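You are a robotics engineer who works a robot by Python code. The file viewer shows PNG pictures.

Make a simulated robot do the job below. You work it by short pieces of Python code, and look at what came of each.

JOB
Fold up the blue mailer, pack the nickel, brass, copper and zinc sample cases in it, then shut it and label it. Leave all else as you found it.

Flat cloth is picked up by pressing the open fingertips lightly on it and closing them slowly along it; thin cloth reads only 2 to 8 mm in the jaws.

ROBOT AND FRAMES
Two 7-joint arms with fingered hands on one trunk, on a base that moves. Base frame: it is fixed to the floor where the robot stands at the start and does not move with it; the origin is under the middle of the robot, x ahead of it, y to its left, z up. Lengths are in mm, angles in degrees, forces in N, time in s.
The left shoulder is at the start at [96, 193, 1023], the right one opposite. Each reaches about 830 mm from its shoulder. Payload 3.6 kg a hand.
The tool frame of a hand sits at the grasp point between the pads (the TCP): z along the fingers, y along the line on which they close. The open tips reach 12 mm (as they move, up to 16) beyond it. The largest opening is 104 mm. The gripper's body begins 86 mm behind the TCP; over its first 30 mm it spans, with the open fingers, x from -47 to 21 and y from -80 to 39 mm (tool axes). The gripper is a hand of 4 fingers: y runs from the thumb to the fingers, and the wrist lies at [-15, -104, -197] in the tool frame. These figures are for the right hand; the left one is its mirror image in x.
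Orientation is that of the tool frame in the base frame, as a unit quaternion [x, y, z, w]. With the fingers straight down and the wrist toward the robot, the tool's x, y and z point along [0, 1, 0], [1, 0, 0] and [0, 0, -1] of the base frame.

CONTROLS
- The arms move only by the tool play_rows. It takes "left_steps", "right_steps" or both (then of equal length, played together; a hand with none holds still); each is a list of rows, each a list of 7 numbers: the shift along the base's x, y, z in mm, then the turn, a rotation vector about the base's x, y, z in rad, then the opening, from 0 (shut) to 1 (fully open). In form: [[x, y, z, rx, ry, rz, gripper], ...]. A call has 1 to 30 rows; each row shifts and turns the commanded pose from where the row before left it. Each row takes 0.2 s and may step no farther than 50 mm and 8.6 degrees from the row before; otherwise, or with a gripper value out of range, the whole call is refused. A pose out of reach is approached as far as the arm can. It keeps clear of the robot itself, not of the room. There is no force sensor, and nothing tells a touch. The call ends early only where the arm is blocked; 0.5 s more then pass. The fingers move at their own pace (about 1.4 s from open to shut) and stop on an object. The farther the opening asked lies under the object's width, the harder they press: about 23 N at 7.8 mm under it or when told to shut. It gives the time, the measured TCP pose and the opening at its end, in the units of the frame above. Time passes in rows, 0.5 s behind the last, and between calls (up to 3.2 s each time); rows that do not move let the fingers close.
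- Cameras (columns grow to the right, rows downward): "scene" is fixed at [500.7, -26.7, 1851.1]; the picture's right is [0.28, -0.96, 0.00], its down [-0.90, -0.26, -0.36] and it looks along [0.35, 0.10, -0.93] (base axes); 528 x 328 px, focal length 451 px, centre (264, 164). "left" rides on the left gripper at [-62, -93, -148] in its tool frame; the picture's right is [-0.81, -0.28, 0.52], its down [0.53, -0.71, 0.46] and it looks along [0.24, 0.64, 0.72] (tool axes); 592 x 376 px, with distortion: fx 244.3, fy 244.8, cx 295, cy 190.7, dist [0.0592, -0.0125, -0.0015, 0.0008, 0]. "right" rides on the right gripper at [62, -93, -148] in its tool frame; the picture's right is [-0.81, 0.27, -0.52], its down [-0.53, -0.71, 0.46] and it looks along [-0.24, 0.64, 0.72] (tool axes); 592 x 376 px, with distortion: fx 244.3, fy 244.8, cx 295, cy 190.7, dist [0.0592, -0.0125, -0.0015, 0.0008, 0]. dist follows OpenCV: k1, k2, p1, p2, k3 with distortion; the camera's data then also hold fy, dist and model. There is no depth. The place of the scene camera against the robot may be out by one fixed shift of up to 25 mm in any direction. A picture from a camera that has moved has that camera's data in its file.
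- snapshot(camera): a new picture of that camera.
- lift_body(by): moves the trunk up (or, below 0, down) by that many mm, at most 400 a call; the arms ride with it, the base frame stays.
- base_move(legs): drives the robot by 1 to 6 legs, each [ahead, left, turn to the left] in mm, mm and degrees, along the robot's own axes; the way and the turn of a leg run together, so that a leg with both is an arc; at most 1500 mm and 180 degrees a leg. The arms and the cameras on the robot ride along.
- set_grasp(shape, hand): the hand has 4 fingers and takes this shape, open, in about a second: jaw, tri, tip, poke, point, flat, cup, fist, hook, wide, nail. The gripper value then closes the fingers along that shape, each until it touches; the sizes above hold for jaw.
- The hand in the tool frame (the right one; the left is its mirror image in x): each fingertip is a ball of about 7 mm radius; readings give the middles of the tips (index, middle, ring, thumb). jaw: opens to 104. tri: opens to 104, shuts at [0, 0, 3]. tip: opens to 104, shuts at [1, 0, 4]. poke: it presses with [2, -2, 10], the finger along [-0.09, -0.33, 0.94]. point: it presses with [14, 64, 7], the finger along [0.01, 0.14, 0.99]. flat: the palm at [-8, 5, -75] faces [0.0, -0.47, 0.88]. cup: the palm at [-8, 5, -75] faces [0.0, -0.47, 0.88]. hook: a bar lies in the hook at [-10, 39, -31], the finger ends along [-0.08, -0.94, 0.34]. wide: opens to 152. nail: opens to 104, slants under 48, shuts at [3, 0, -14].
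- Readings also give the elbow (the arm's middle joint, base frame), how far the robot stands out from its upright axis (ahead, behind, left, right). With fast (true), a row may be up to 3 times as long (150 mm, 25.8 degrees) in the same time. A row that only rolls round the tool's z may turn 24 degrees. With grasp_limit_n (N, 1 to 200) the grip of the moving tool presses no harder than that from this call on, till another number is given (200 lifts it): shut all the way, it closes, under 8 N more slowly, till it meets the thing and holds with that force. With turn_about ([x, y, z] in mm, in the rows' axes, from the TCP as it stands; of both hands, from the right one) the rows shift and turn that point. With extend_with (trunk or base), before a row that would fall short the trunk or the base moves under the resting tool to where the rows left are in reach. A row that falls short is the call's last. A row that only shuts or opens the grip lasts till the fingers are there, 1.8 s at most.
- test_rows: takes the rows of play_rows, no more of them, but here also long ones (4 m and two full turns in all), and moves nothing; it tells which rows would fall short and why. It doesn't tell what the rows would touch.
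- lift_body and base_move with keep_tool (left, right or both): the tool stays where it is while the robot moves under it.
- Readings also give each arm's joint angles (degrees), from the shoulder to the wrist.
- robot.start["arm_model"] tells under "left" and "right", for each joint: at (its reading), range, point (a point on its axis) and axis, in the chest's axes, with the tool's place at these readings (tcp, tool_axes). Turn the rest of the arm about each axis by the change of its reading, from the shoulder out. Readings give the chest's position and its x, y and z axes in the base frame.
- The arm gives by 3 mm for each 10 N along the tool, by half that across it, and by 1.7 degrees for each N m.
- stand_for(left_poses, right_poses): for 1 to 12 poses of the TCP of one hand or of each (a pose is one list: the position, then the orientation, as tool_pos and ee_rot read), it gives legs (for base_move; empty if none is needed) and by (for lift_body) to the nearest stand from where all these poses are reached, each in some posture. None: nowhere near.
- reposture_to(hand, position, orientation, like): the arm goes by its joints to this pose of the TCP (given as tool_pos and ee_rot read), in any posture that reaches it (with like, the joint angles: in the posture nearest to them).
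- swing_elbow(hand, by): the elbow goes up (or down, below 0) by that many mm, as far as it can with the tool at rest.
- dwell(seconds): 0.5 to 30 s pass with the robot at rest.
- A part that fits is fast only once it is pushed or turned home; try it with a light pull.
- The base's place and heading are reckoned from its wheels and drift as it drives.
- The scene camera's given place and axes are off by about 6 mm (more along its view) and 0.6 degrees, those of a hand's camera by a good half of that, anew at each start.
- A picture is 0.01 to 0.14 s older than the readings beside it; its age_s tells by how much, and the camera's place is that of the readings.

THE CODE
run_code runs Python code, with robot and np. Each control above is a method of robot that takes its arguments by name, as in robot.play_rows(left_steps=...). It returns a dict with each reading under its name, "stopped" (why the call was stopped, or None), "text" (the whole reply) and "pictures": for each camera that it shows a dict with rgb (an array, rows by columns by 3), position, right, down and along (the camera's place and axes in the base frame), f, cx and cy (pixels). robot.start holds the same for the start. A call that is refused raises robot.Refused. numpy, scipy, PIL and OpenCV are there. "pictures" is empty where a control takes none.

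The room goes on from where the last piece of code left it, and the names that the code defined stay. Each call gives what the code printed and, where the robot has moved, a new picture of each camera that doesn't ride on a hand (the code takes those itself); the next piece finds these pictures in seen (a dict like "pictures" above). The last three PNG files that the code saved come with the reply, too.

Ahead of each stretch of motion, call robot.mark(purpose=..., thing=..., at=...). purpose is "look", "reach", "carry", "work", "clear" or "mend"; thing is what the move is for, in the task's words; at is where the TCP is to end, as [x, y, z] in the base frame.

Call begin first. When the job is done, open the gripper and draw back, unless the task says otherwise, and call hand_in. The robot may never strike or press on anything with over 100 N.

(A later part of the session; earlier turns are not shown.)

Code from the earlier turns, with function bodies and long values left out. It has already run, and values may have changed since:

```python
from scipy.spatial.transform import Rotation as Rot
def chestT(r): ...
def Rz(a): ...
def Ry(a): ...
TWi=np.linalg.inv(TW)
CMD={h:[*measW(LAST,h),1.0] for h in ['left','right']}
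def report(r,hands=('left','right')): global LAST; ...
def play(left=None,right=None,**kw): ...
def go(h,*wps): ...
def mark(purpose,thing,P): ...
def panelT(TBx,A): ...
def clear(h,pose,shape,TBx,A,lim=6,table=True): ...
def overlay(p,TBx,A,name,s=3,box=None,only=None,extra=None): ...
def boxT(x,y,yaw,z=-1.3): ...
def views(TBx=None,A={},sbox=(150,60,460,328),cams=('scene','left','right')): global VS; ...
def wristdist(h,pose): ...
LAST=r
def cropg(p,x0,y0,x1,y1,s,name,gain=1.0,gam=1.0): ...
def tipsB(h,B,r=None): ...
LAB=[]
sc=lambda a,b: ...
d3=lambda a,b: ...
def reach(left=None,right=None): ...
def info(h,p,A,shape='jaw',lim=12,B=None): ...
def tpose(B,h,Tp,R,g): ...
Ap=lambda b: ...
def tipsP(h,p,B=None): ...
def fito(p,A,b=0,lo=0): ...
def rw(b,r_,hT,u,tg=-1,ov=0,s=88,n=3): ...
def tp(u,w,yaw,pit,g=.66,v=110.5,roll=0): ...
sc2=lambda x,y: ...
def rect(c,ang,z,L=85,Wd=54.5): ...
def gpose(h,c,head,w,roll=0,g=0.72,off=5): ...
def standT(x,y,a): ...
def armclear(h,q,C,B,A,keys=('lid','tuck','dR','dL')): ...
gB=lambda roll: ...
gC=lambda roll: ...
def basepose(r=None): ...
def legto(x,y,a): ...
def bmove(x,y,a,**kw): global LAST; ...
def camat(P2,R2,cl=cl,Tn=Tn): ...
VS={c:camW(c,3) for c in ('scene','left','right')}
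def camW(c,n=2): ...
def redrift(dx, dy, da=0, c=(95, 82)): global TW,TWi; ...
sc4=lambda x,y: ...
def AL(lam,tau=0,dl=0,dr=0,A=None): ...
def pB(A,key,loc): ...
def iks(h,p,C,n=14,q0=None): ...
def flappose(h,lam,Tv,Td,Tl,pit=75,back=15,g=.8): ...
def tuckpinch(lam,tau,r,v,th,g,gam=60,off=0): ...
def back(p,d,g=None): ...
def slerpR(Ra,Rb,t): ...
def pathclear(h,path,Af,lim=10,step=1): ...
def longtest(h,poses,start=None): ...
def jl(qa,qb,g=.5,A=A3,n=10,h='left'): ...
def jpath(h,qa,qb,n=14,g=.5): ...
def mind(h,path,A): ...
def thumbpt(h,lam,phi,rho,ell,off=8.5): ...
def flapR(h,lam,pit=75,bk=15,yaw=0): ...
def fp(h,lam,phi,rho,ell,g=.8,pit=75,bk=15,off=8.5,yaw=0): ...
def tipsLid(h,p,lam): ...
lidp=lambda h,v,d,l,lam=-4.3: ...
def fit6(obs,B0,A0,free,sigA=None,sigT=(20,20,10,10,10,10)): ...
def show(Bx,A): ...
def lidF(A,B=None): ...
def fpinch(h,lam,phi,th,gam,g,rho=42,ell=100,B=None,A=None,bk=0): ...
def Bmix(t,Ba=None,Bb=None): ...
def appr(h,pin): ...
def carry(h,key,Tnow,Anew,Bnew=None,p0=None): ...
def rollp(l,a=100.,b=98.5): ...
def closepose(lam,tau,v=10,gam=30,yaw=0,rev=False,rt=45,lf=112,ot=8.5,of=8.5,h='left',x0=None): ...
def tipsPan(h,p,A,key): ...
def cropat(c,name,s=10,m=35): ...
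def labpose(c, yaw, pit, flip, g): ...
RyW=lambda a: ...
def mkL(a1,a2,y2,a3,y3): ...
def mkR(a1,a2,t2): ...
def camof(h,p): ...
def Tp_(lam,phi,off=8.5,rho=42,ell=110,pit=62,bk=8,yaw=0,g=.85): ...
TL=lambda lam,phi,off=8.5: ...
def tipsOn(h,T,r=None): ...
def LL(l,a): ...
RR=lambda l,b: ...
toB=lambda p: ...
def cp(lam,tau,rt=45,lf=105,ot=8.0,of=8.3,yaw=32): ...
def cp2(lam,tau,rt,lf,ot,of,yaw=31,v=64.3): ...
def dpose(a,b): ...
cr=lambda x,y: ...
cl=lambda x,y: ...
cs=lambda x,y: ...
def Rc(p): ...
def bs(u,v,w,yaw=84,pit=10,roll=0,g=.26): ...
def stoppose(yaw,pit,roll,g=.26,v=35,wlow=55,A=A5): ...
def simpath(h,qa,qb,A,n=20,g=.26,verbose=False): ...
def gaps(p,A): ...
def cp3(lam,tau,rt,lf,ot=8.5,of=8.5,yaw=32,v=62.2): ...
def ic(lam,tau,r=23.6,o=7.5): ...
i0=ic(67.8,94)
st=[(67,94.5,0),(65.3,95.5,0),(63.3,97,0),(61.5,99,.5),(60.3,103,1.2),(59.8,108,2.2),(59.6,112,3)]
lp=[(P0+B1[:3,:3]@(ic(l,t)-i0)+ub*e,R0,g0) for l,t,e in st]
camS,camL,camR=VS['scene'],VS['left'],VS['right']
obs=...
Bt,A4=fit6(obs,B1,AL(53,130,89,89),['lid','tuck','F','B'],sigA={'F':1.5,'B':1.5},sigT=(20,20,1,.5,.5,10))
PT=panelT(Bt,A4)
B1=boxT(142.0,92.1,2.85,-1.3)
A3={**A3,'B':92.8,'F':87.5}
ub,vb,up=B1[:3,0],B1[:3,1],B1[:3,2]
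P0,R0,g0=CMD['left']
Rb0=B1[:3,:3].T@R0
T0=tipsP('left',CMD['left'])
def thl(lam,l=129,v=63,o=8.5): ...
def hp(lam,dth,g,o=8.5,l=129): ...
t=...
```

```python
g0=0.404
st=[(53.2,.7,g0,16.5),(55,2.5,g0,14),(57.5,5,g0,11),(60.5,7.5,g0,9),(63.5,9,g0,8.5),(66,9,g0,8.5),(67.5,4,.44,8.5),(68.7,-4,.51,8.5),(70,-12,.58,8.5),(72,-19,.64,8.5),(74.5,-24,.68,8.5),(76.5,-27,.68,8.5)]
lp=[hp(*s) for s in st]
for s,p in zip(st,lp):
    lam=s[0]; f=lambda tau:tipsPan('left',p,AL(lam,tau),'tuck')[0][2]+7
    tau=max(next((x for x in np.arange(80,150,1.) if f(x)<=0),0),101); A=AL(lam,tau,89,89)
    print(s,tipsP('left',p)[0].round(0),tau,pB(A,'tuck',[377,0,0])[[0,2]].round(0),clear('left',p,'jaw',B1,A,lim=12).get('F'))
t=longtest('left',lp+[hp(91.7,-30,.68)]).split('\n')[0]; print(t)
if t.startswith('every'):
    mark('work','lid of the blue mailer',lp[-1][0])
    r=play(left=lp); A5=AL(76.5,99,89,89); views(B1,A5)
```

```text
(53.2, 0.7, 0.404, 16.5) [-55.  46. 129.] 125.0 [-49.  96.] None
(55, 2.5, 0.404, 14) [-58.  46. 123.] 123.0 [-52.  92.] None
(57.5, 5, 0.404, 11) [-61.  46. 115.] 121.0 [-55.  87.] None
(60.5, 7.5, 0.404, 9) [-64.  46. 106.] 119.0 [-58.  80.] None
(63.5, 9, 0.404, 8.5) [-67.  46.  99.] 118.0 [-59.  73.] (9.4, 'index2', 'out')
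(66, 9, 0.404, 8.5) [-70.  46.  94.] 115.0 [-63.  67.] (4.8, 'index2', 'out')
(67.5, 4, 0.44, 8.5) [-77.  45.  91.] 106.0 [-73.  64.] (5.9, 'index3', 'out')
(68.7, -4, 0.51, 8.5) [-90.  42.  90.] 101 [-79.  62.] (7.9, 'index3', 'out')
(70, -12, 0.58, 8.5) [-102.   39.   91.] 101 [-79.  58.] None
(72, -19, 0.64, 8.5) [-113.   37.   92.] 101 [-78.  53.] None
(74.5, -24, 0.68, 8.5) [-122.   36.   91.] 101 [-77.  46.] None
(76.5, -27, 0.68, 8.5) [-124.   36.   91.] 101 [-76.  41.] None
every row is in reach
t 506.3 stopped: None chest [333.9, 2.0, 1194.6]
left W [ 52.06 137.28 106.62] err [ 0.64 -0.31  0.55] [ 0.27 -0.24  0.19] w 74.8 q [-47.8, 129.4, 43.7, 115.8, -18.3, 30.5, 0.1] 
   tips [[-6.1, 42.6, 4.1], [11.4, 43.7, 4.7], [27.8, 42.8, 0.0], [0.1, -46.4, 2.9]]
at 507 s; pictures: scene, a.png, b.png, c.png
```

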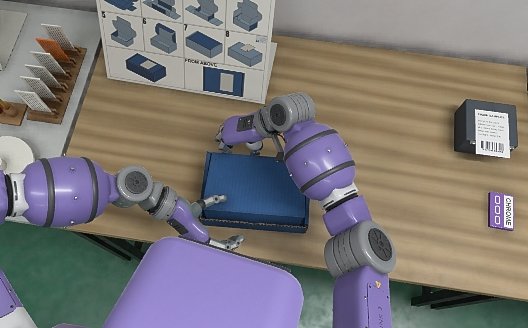

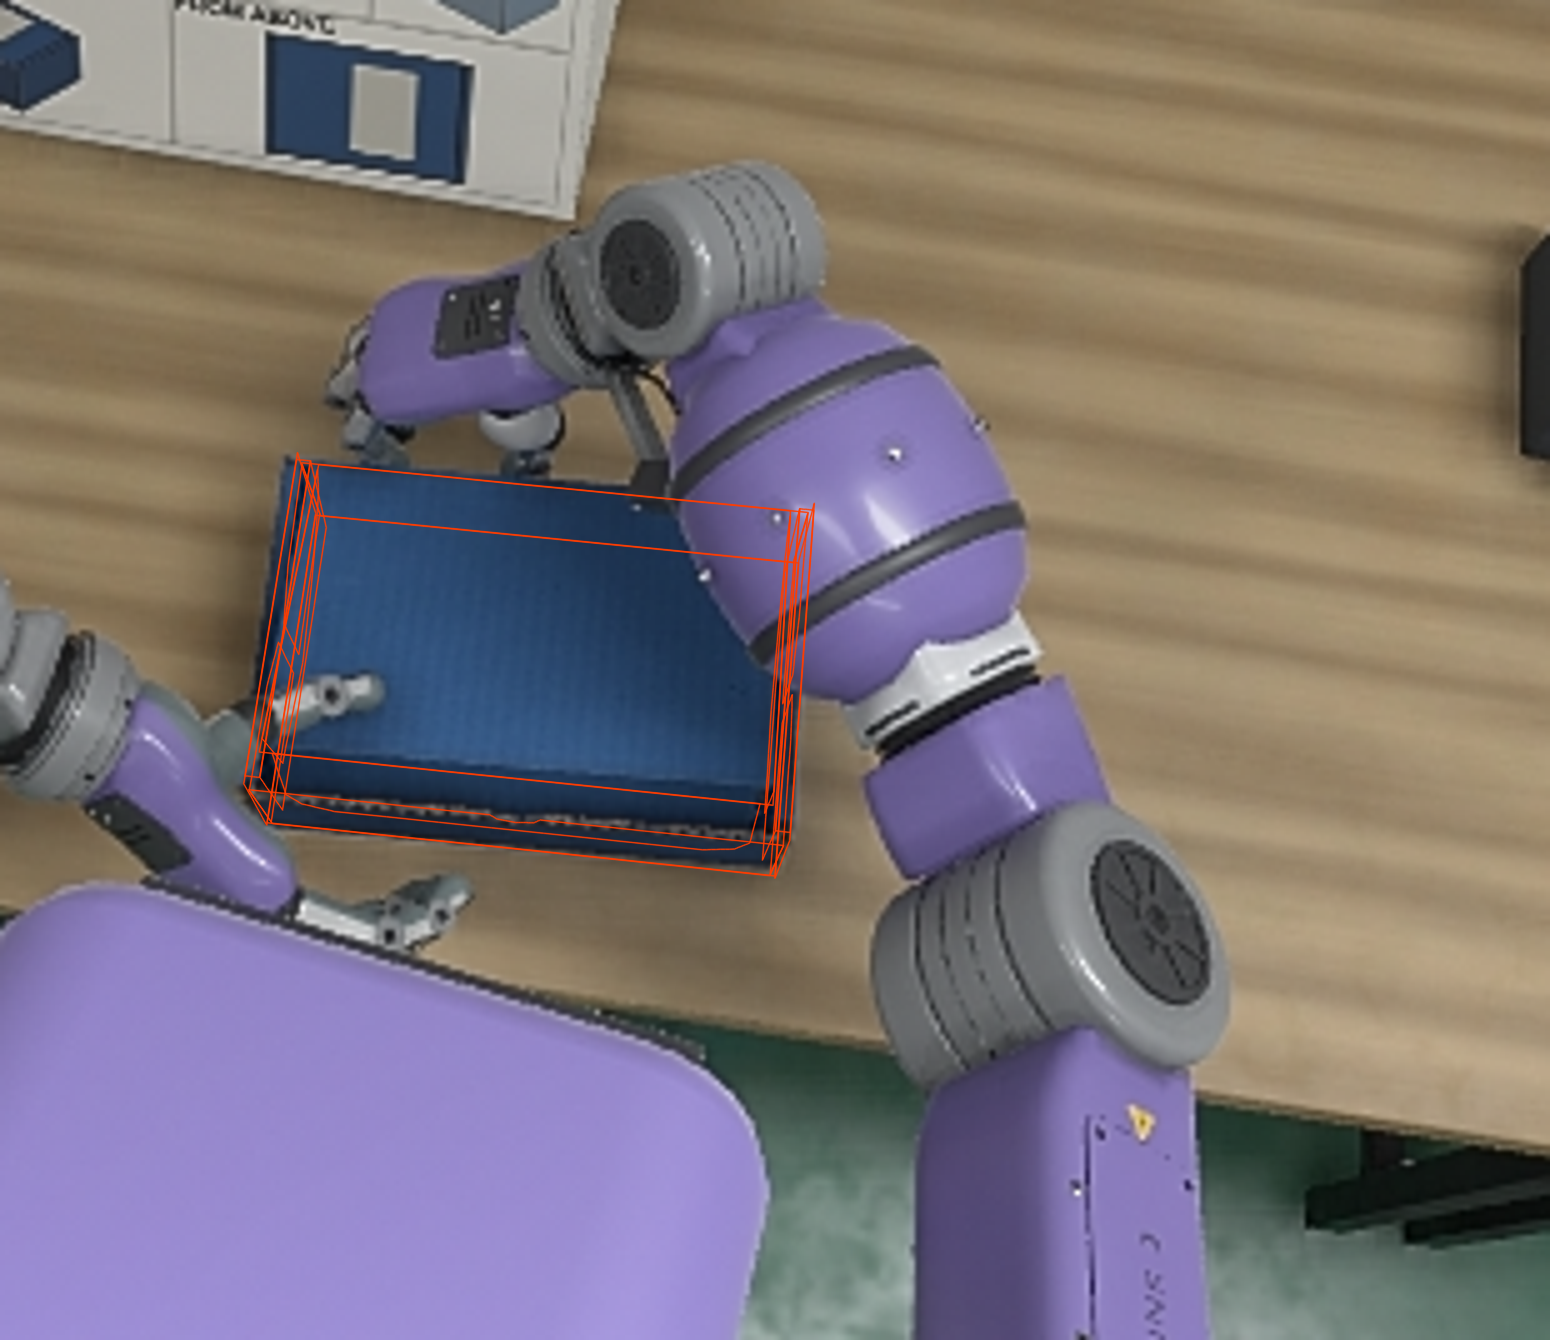

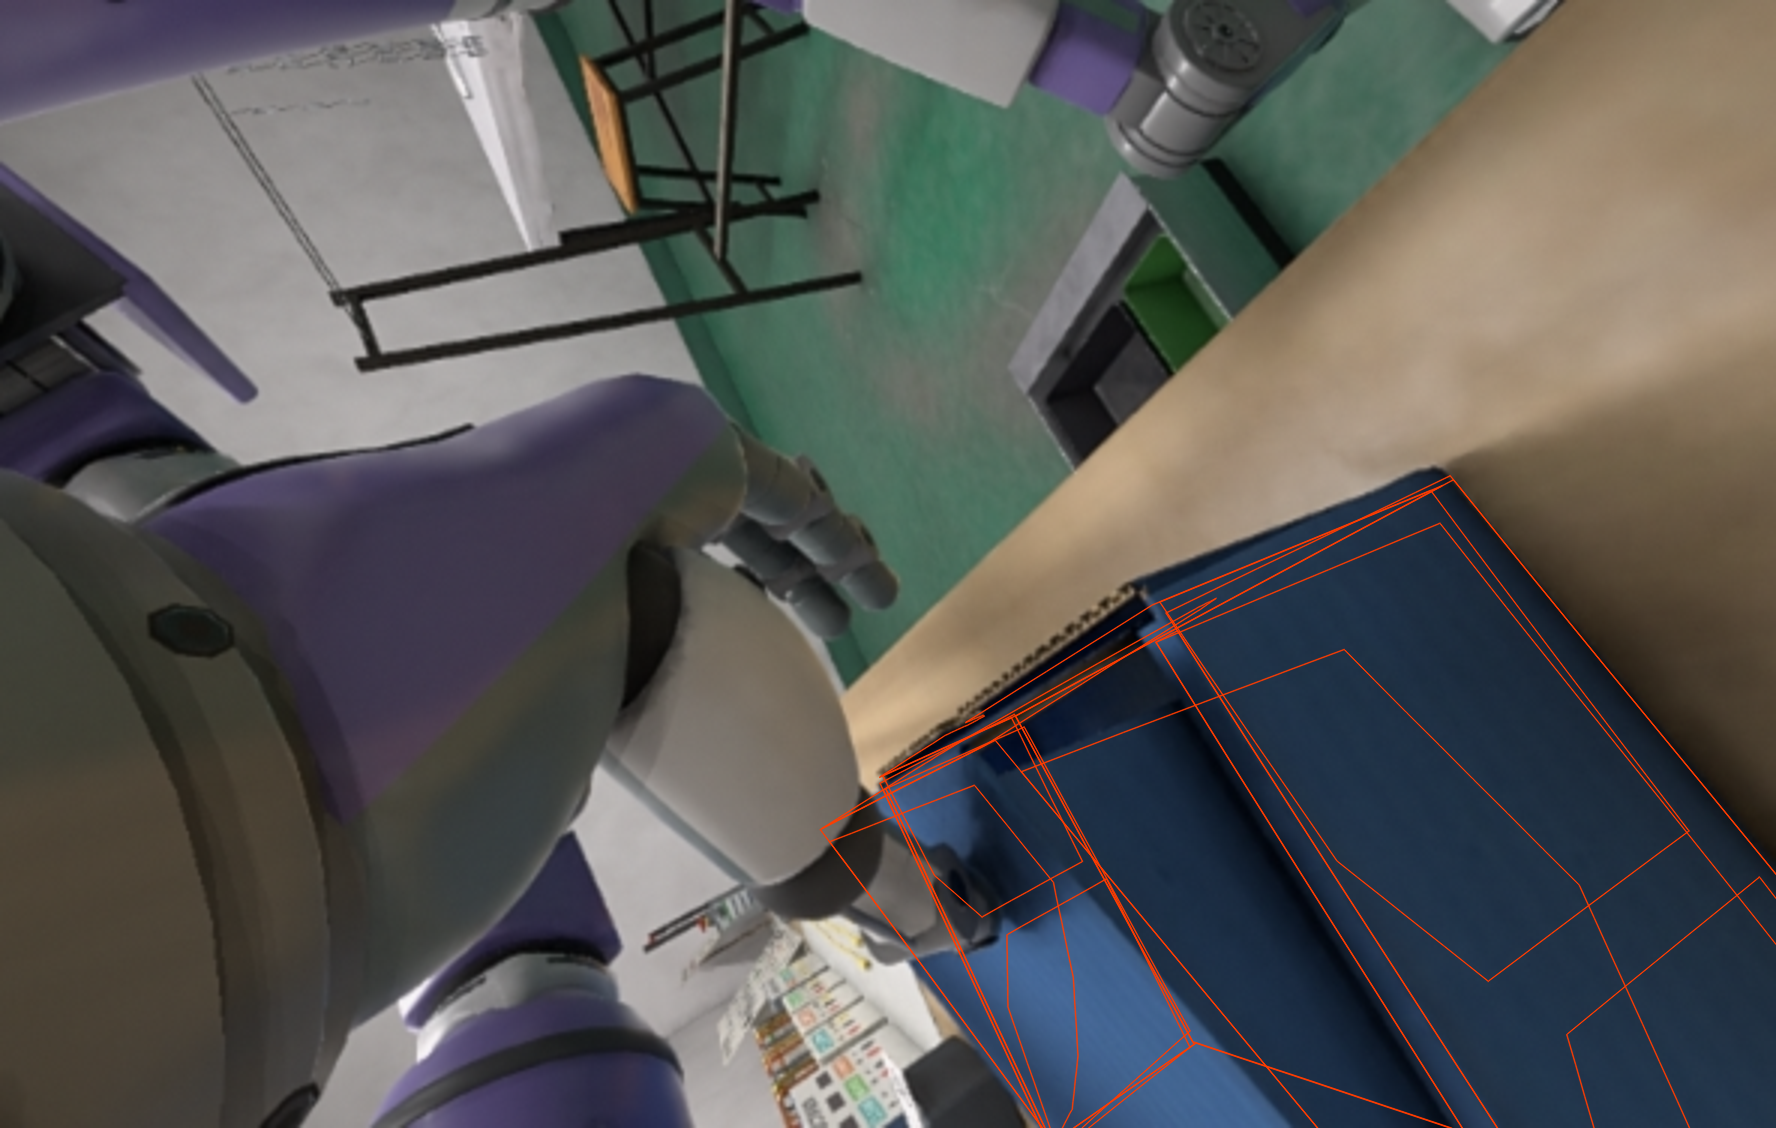

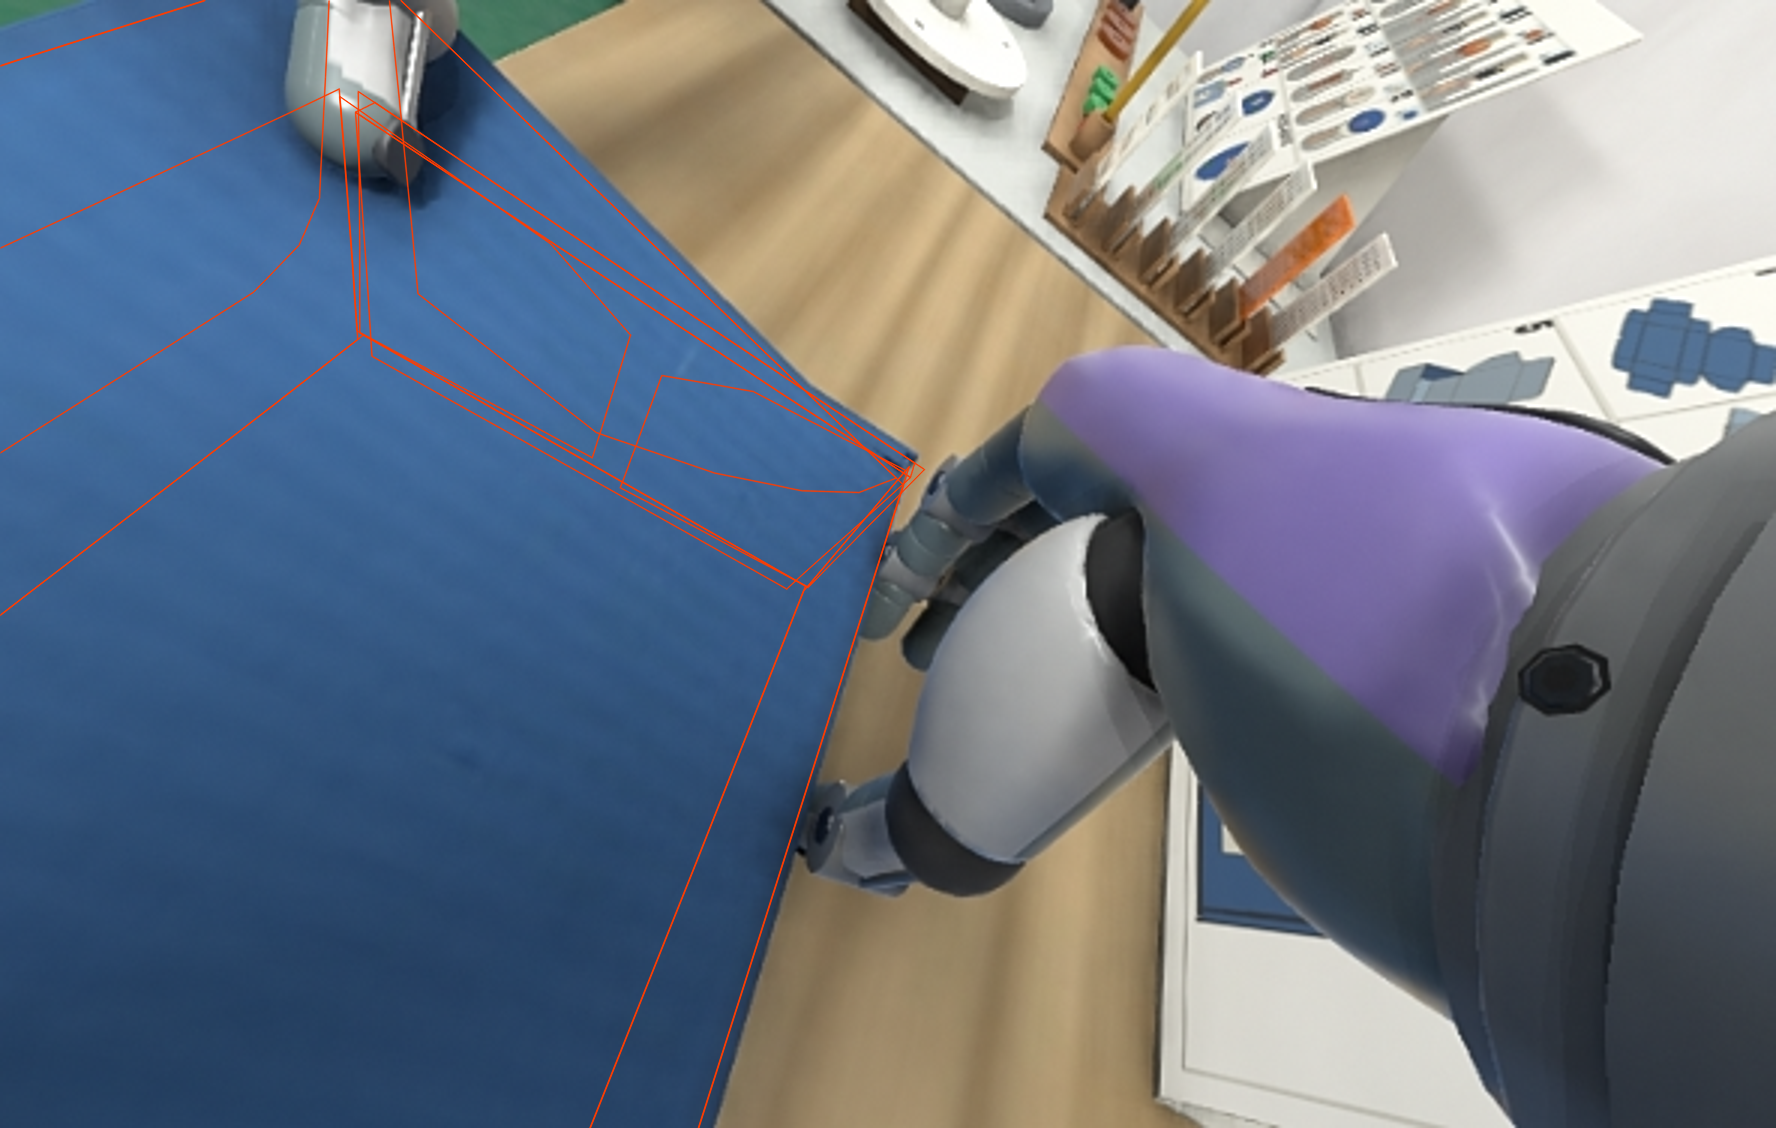

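```python
camS,camL,camR=VS['scene'],VS['left'],VS['right']
cropg(camL,280,160,440,300,9,'a.png',1.8,.7)
obs=[(camR,'oL',[77.5,196.5,-1.5],d3(918,458)),
(camL,'tuck',[305.5,103,0],d3(962,750)),(camL,'F',[-154.7,116.5,0],d3(1135,588)),(camL,'base',[-79,120.5,-1.5],d3(1441,467)),(camL,'dL',[299,108.5,0],d3(1000,775)),(camL,'F',[-154.7,-116.5,0],d3(880,772)),(camL,'tuck',[355,103,0],d3(1135,635)),
(camS,'oL',[77.5,196.5,-1.5],sc(287,455)),(camS,'lid',[305.5,-108.5,-1.5],sc(768,790)),(camS,'base',[-79,-120.5,0],sc(772,872))]
Bt,A4=fit6(obs,B1,AL(74,101,89,89),['lid','tuck','F','B'],sigA={'F':1.5,'B':1.5},sigT=(20,20,1,.5,.5,3))
print(Bt.round(3)); print('tip',pB(A4,'tuck',[377,0,0]).round(1),'rim',pB(A4,'F',[-154.7,0,0]).round(1))
PT=panelT(Bt,A4); print('on lid',(tipsOn('left',PT['lid'])-[155,0,0]).round(1)[3])
overlay(camL,Bt,A4,'b.png',s=9,box=(280,160,440,300))
```

```text
d [ 0.6 -0.9 -0.  -0.1 -0.2  1.2] {'lid': 72.3, 'tuck': 101.4, 'F': 85.9, 'B': 92.8} lam 75.1 res [-0.3, 0.0, -0.2, 0.4, -0.4, 0.1, 0.8, -0.4, -0.8, 0.2, -0.3, 2.2, 8.6, -1.0, 0.8, 0.6, 2.3, 0.7, 2.3, 0.2]
 base corners [[73.7, -32.9, -1.4], [228.4, -22.0, -1.0], [211.6, 215.4, -1.2], [56.9, 204.5, -1.7]]
[[  1.    -0.07  -0.   142.65]
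 [  0.07   1.     0.    91.26]
 [  0.    -0.     1.    -1.31]
 [  0.     0.     0.     1.  ]]
tip [-76.1   0.   44.9] rim [-83.1   0.   77. ]
on lid [123.6  66.1  -8.6]
at 507 s; pictures: a.png, b.png
```

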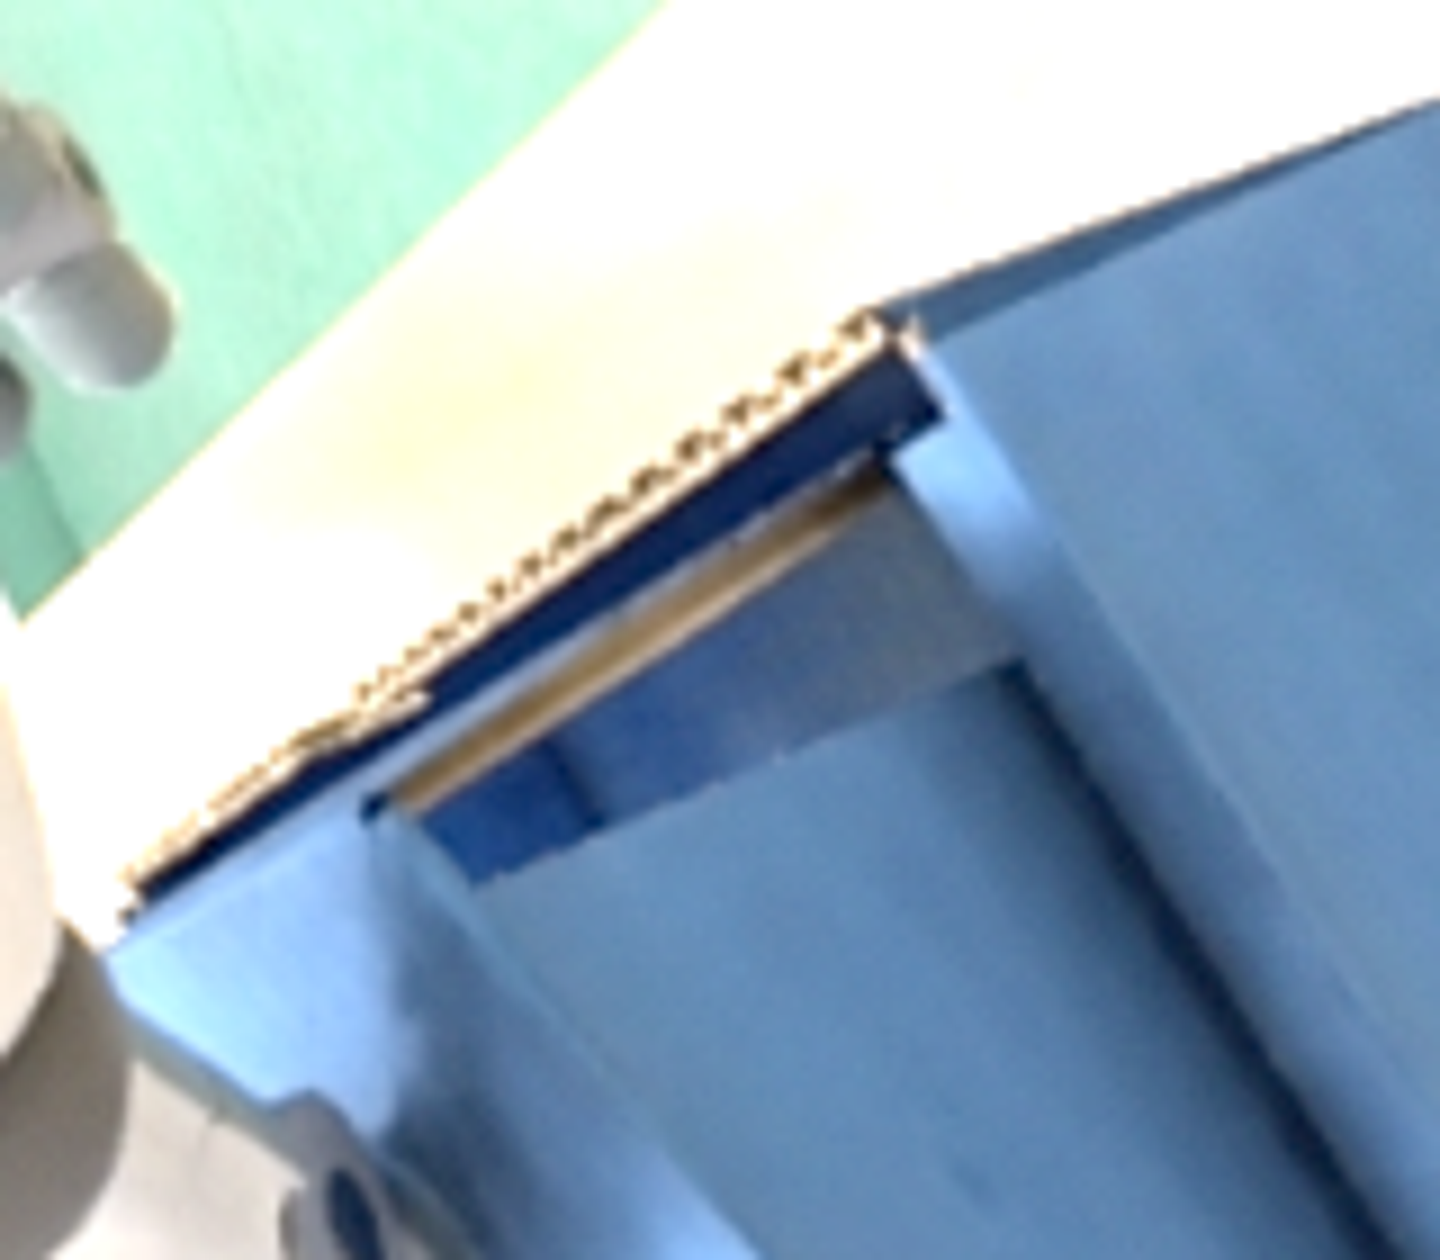

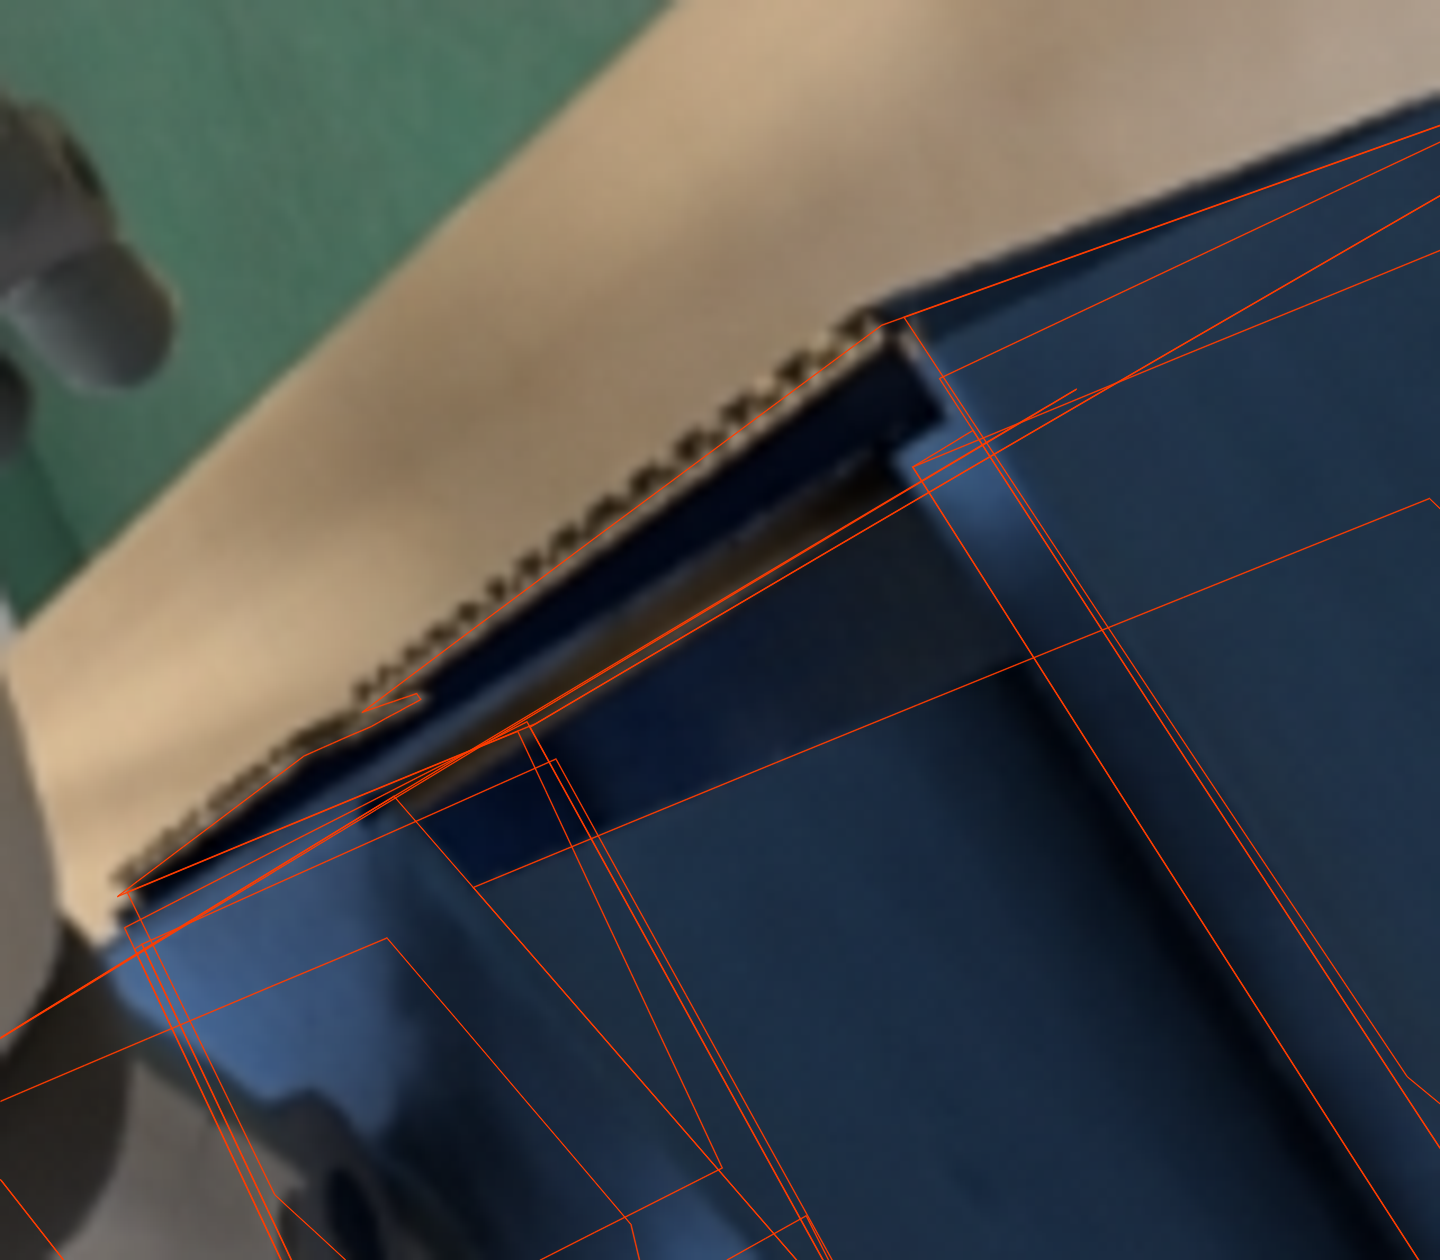

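```python
B1=boxT(142.0,91.5,3.3,-1.3); ub,vb,up=B1[:3,0],B1[:3,1],B1[:3,2]; C=TWi@chestT(LAST)
print(LAB)
lpz=[hp(l,d,.68,o,126) for l,d,o in [(78,-28,8.5),(80.5,-29,8.3),(83.5,-30,8),(86.5,-31,7.7),(89,-32,7.5),(90.8,-32,7.3),(91.8,-32,7),(92.1,-32,6.8)]]
print([dpose(CMD['left'],p)[0].tolist() for p in lpz]); print(info('left',lpz[-1],AL(91.7,88,89,89)))
cL=np.array([318,-430,73.]); GL=labpose(cL,-20,60,False,.42); preG=(GL[0]+Rz(-12)@np.array([-52,0,4.]),GL[1],.42)
print(info('right',GL,AL(90,90,90,90),lim=30)); print(info('right',preG,AL(90,90,90,90),lim=30))
R0=CMD['right'][1]; P0=CMD['right'][0]
rp=go('right',(P0+ub*12+up*32-vb*6,slerpR(R0,GL[1],.02),.4,3),(np.array([245,10,160.]),slerpR(R0,GL[1],.25),.4,6),(np.array([235,-240,160.]),slerpR(R0,GL[1],.68),.4,8),(np.array([245,-390,100.]),slerpR(R0,GL[1],.96),.4,6),(*preG[:2],.4,4))
pathclear('right',rp,AL(80,98,89,89),14); print(len(rp),max(wristdist('right',p) for p in rp))
print(max(np.degrees(Rot.from_matrix(b[1]@a[1].T).magnitude()) for a,b in zip(rp,rp[1:])),max(np.linalg.norm(b[0]-a[0]) for a,b in zip(rp,rp[1:])))
print(longtest('right',rp+[GL,(GL[0]+[-30,0,50],GL[1],.4),labpose((95,68,130),0,60,False,.4)]))
overlay(camS,None,{},'a.png',s=10,box=(435,85,528,245),extra=[np.array(LAB)] if np.array(LAB).shape[1]==3 else None)
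```

```text
[array([ 418.45, -391.38,   74.85]), array([ 419.44, -466.39,   76.4 ]), array([ 305.37, -469.15,   71.01]), array([ 306.  , -392.47,   68.66])]
[[1.5, -1.2, -3.2], [-0.1, -1.3, -8.0], [-1.6, -1.4, -14.1], [-2.7, -1.4, -20.3], [-3.3, -1.5, -25.3], [-3.6, -1.5, -29.5], [-3.6, -1.5, -32.0], [-3.6, -1.5, -32.8]]
P[ 48. 136.  73.] g0.68 wr[ 60. 307. 216.] wd390 {'lid': (-3.6, 'th3', 'out')} {}
P[ 315. -429.   75.] g0.42 wr[ 101. -367.   84.] wd559 {} {'disp': (14, 'index3'), 'label': (8, 'th3')}
P[ 265. -418.   79.] g0.42 wr[  50. -356.   88.] wd517 {} {}
   0 [228. 139.  75.] {'B': (2.4, 'th3', 'out'), 'lid': (3.4, 'th3', 'out')} {}
   1 [233. 138.  87.] {'B': (9.8, 'index3', 'out'), 'lid': (10.4, 'index3', 'out')} {}
27 564
6.864319258060984 33.85384504703158
every row is in reach
right fingertips at the last pose, as now bent (base frame): [[751.0, 48.0, 956.0], [754.0, 31.0, 957.0], [753.0, 14.0, 959.0], [724.0, 38.0, 909.0]]
at 507 s; pictures: scene, a.png
```

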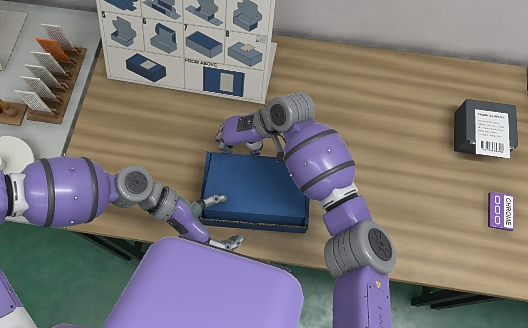

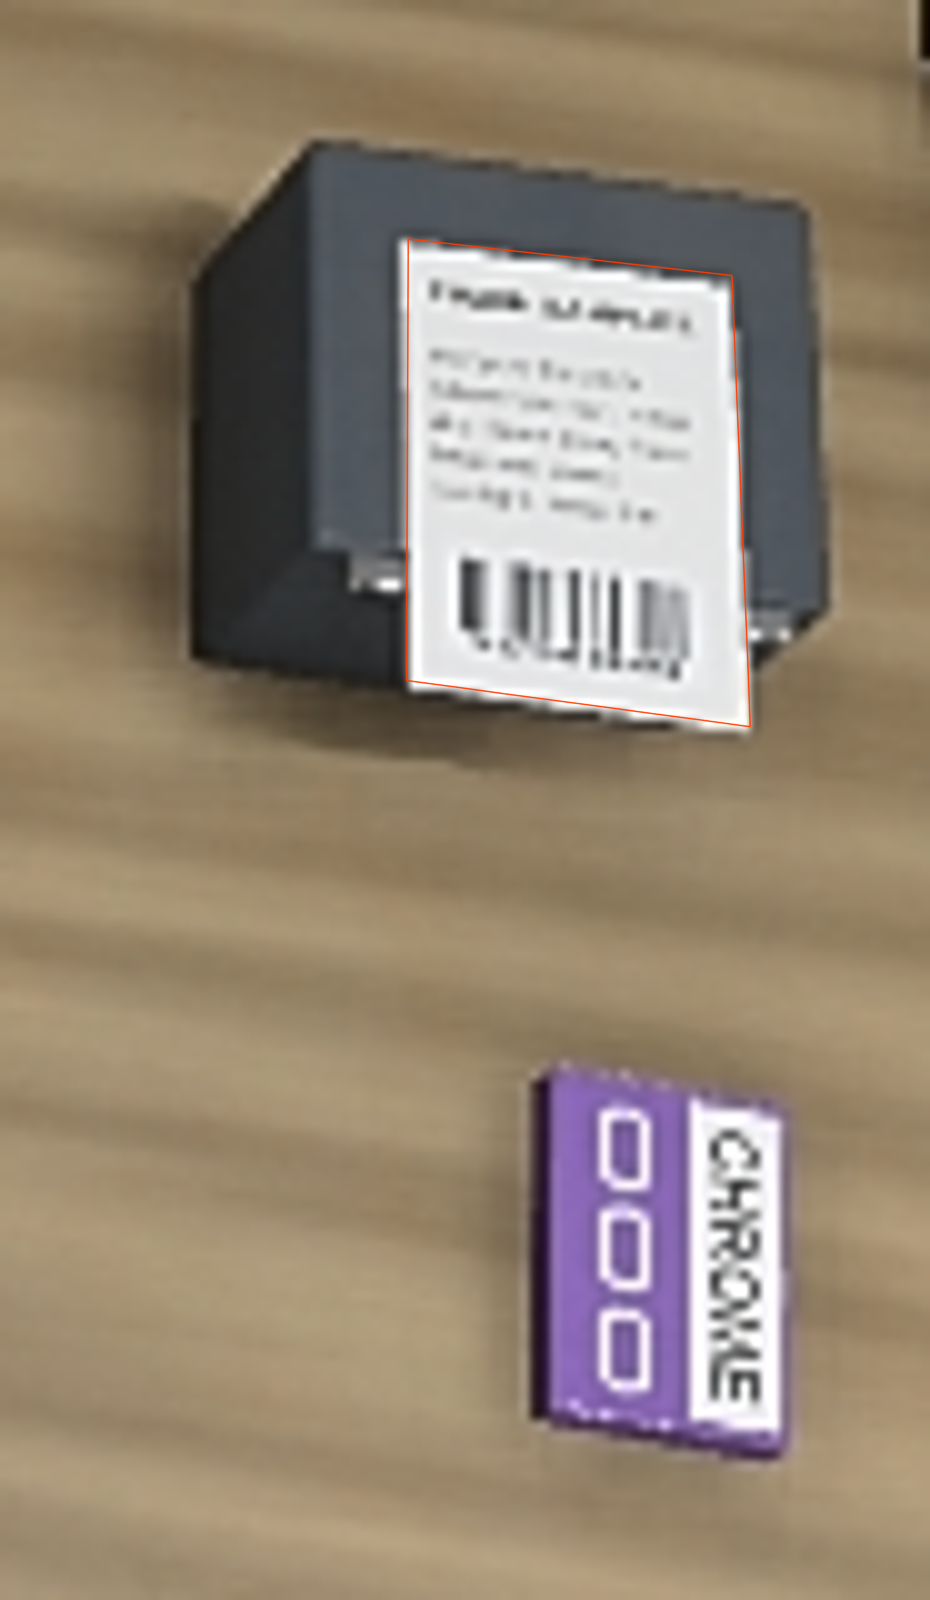

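```python
lp=lpz+[lpz[-1]]*(len(rp)-len(lpz))
t=reach(left=lp,right=rp); print(t)
if t.startswith('every'):
    mark('work','lid of the blue mailer',lpz[-1][0])
    # the first rows shut the lid; the rest is the right hand's way to the label
    mark('reach','label (while the left thumb presses the lid shut)',GL[0])
    r=play(left=lp,right=rp); A5=AL(91,88,89,89); print(r['right_elbow']); views(B1,A5,sbox=(150,60,528,328))
```

```text
every row is in reach
t 512.4 stopped: None chest [333.5, 1.8, 1194.9]
left W [ 46.01 135.9   74.42] err [-1.75 -0.19  1.16] [-0.25 -0.6  -0.42] w 73.6 q [-54.7, 131.4, 45.5, 111.0, -15.6, 33.0, -2.5] 
   tips [[-6.1, 42.6, 4.1], [11.4, 43.7, 4.7], [27.8, 42.8, 0.0], [0.0, -42.2, 4.1]]
right W [ 264.7  -417.36   79.12] err [ 0.17  0.88 -0.06] [-0.08 -0.04 -0.07] w 41.3 q [35.5, 31.8, 5.3, 73.3, -115.1, -11.9, 145.0] 
   tips [[6.2, 26.6, 3.2], [-11.3, 28.0, 3.8], [-27.5, 28.0, -0.2], [0.4, -27.8, 3.7]]
[466.6, -342.7, 933.3]
at 512 s; pictures: scene, a.png, b.png, c.png
```

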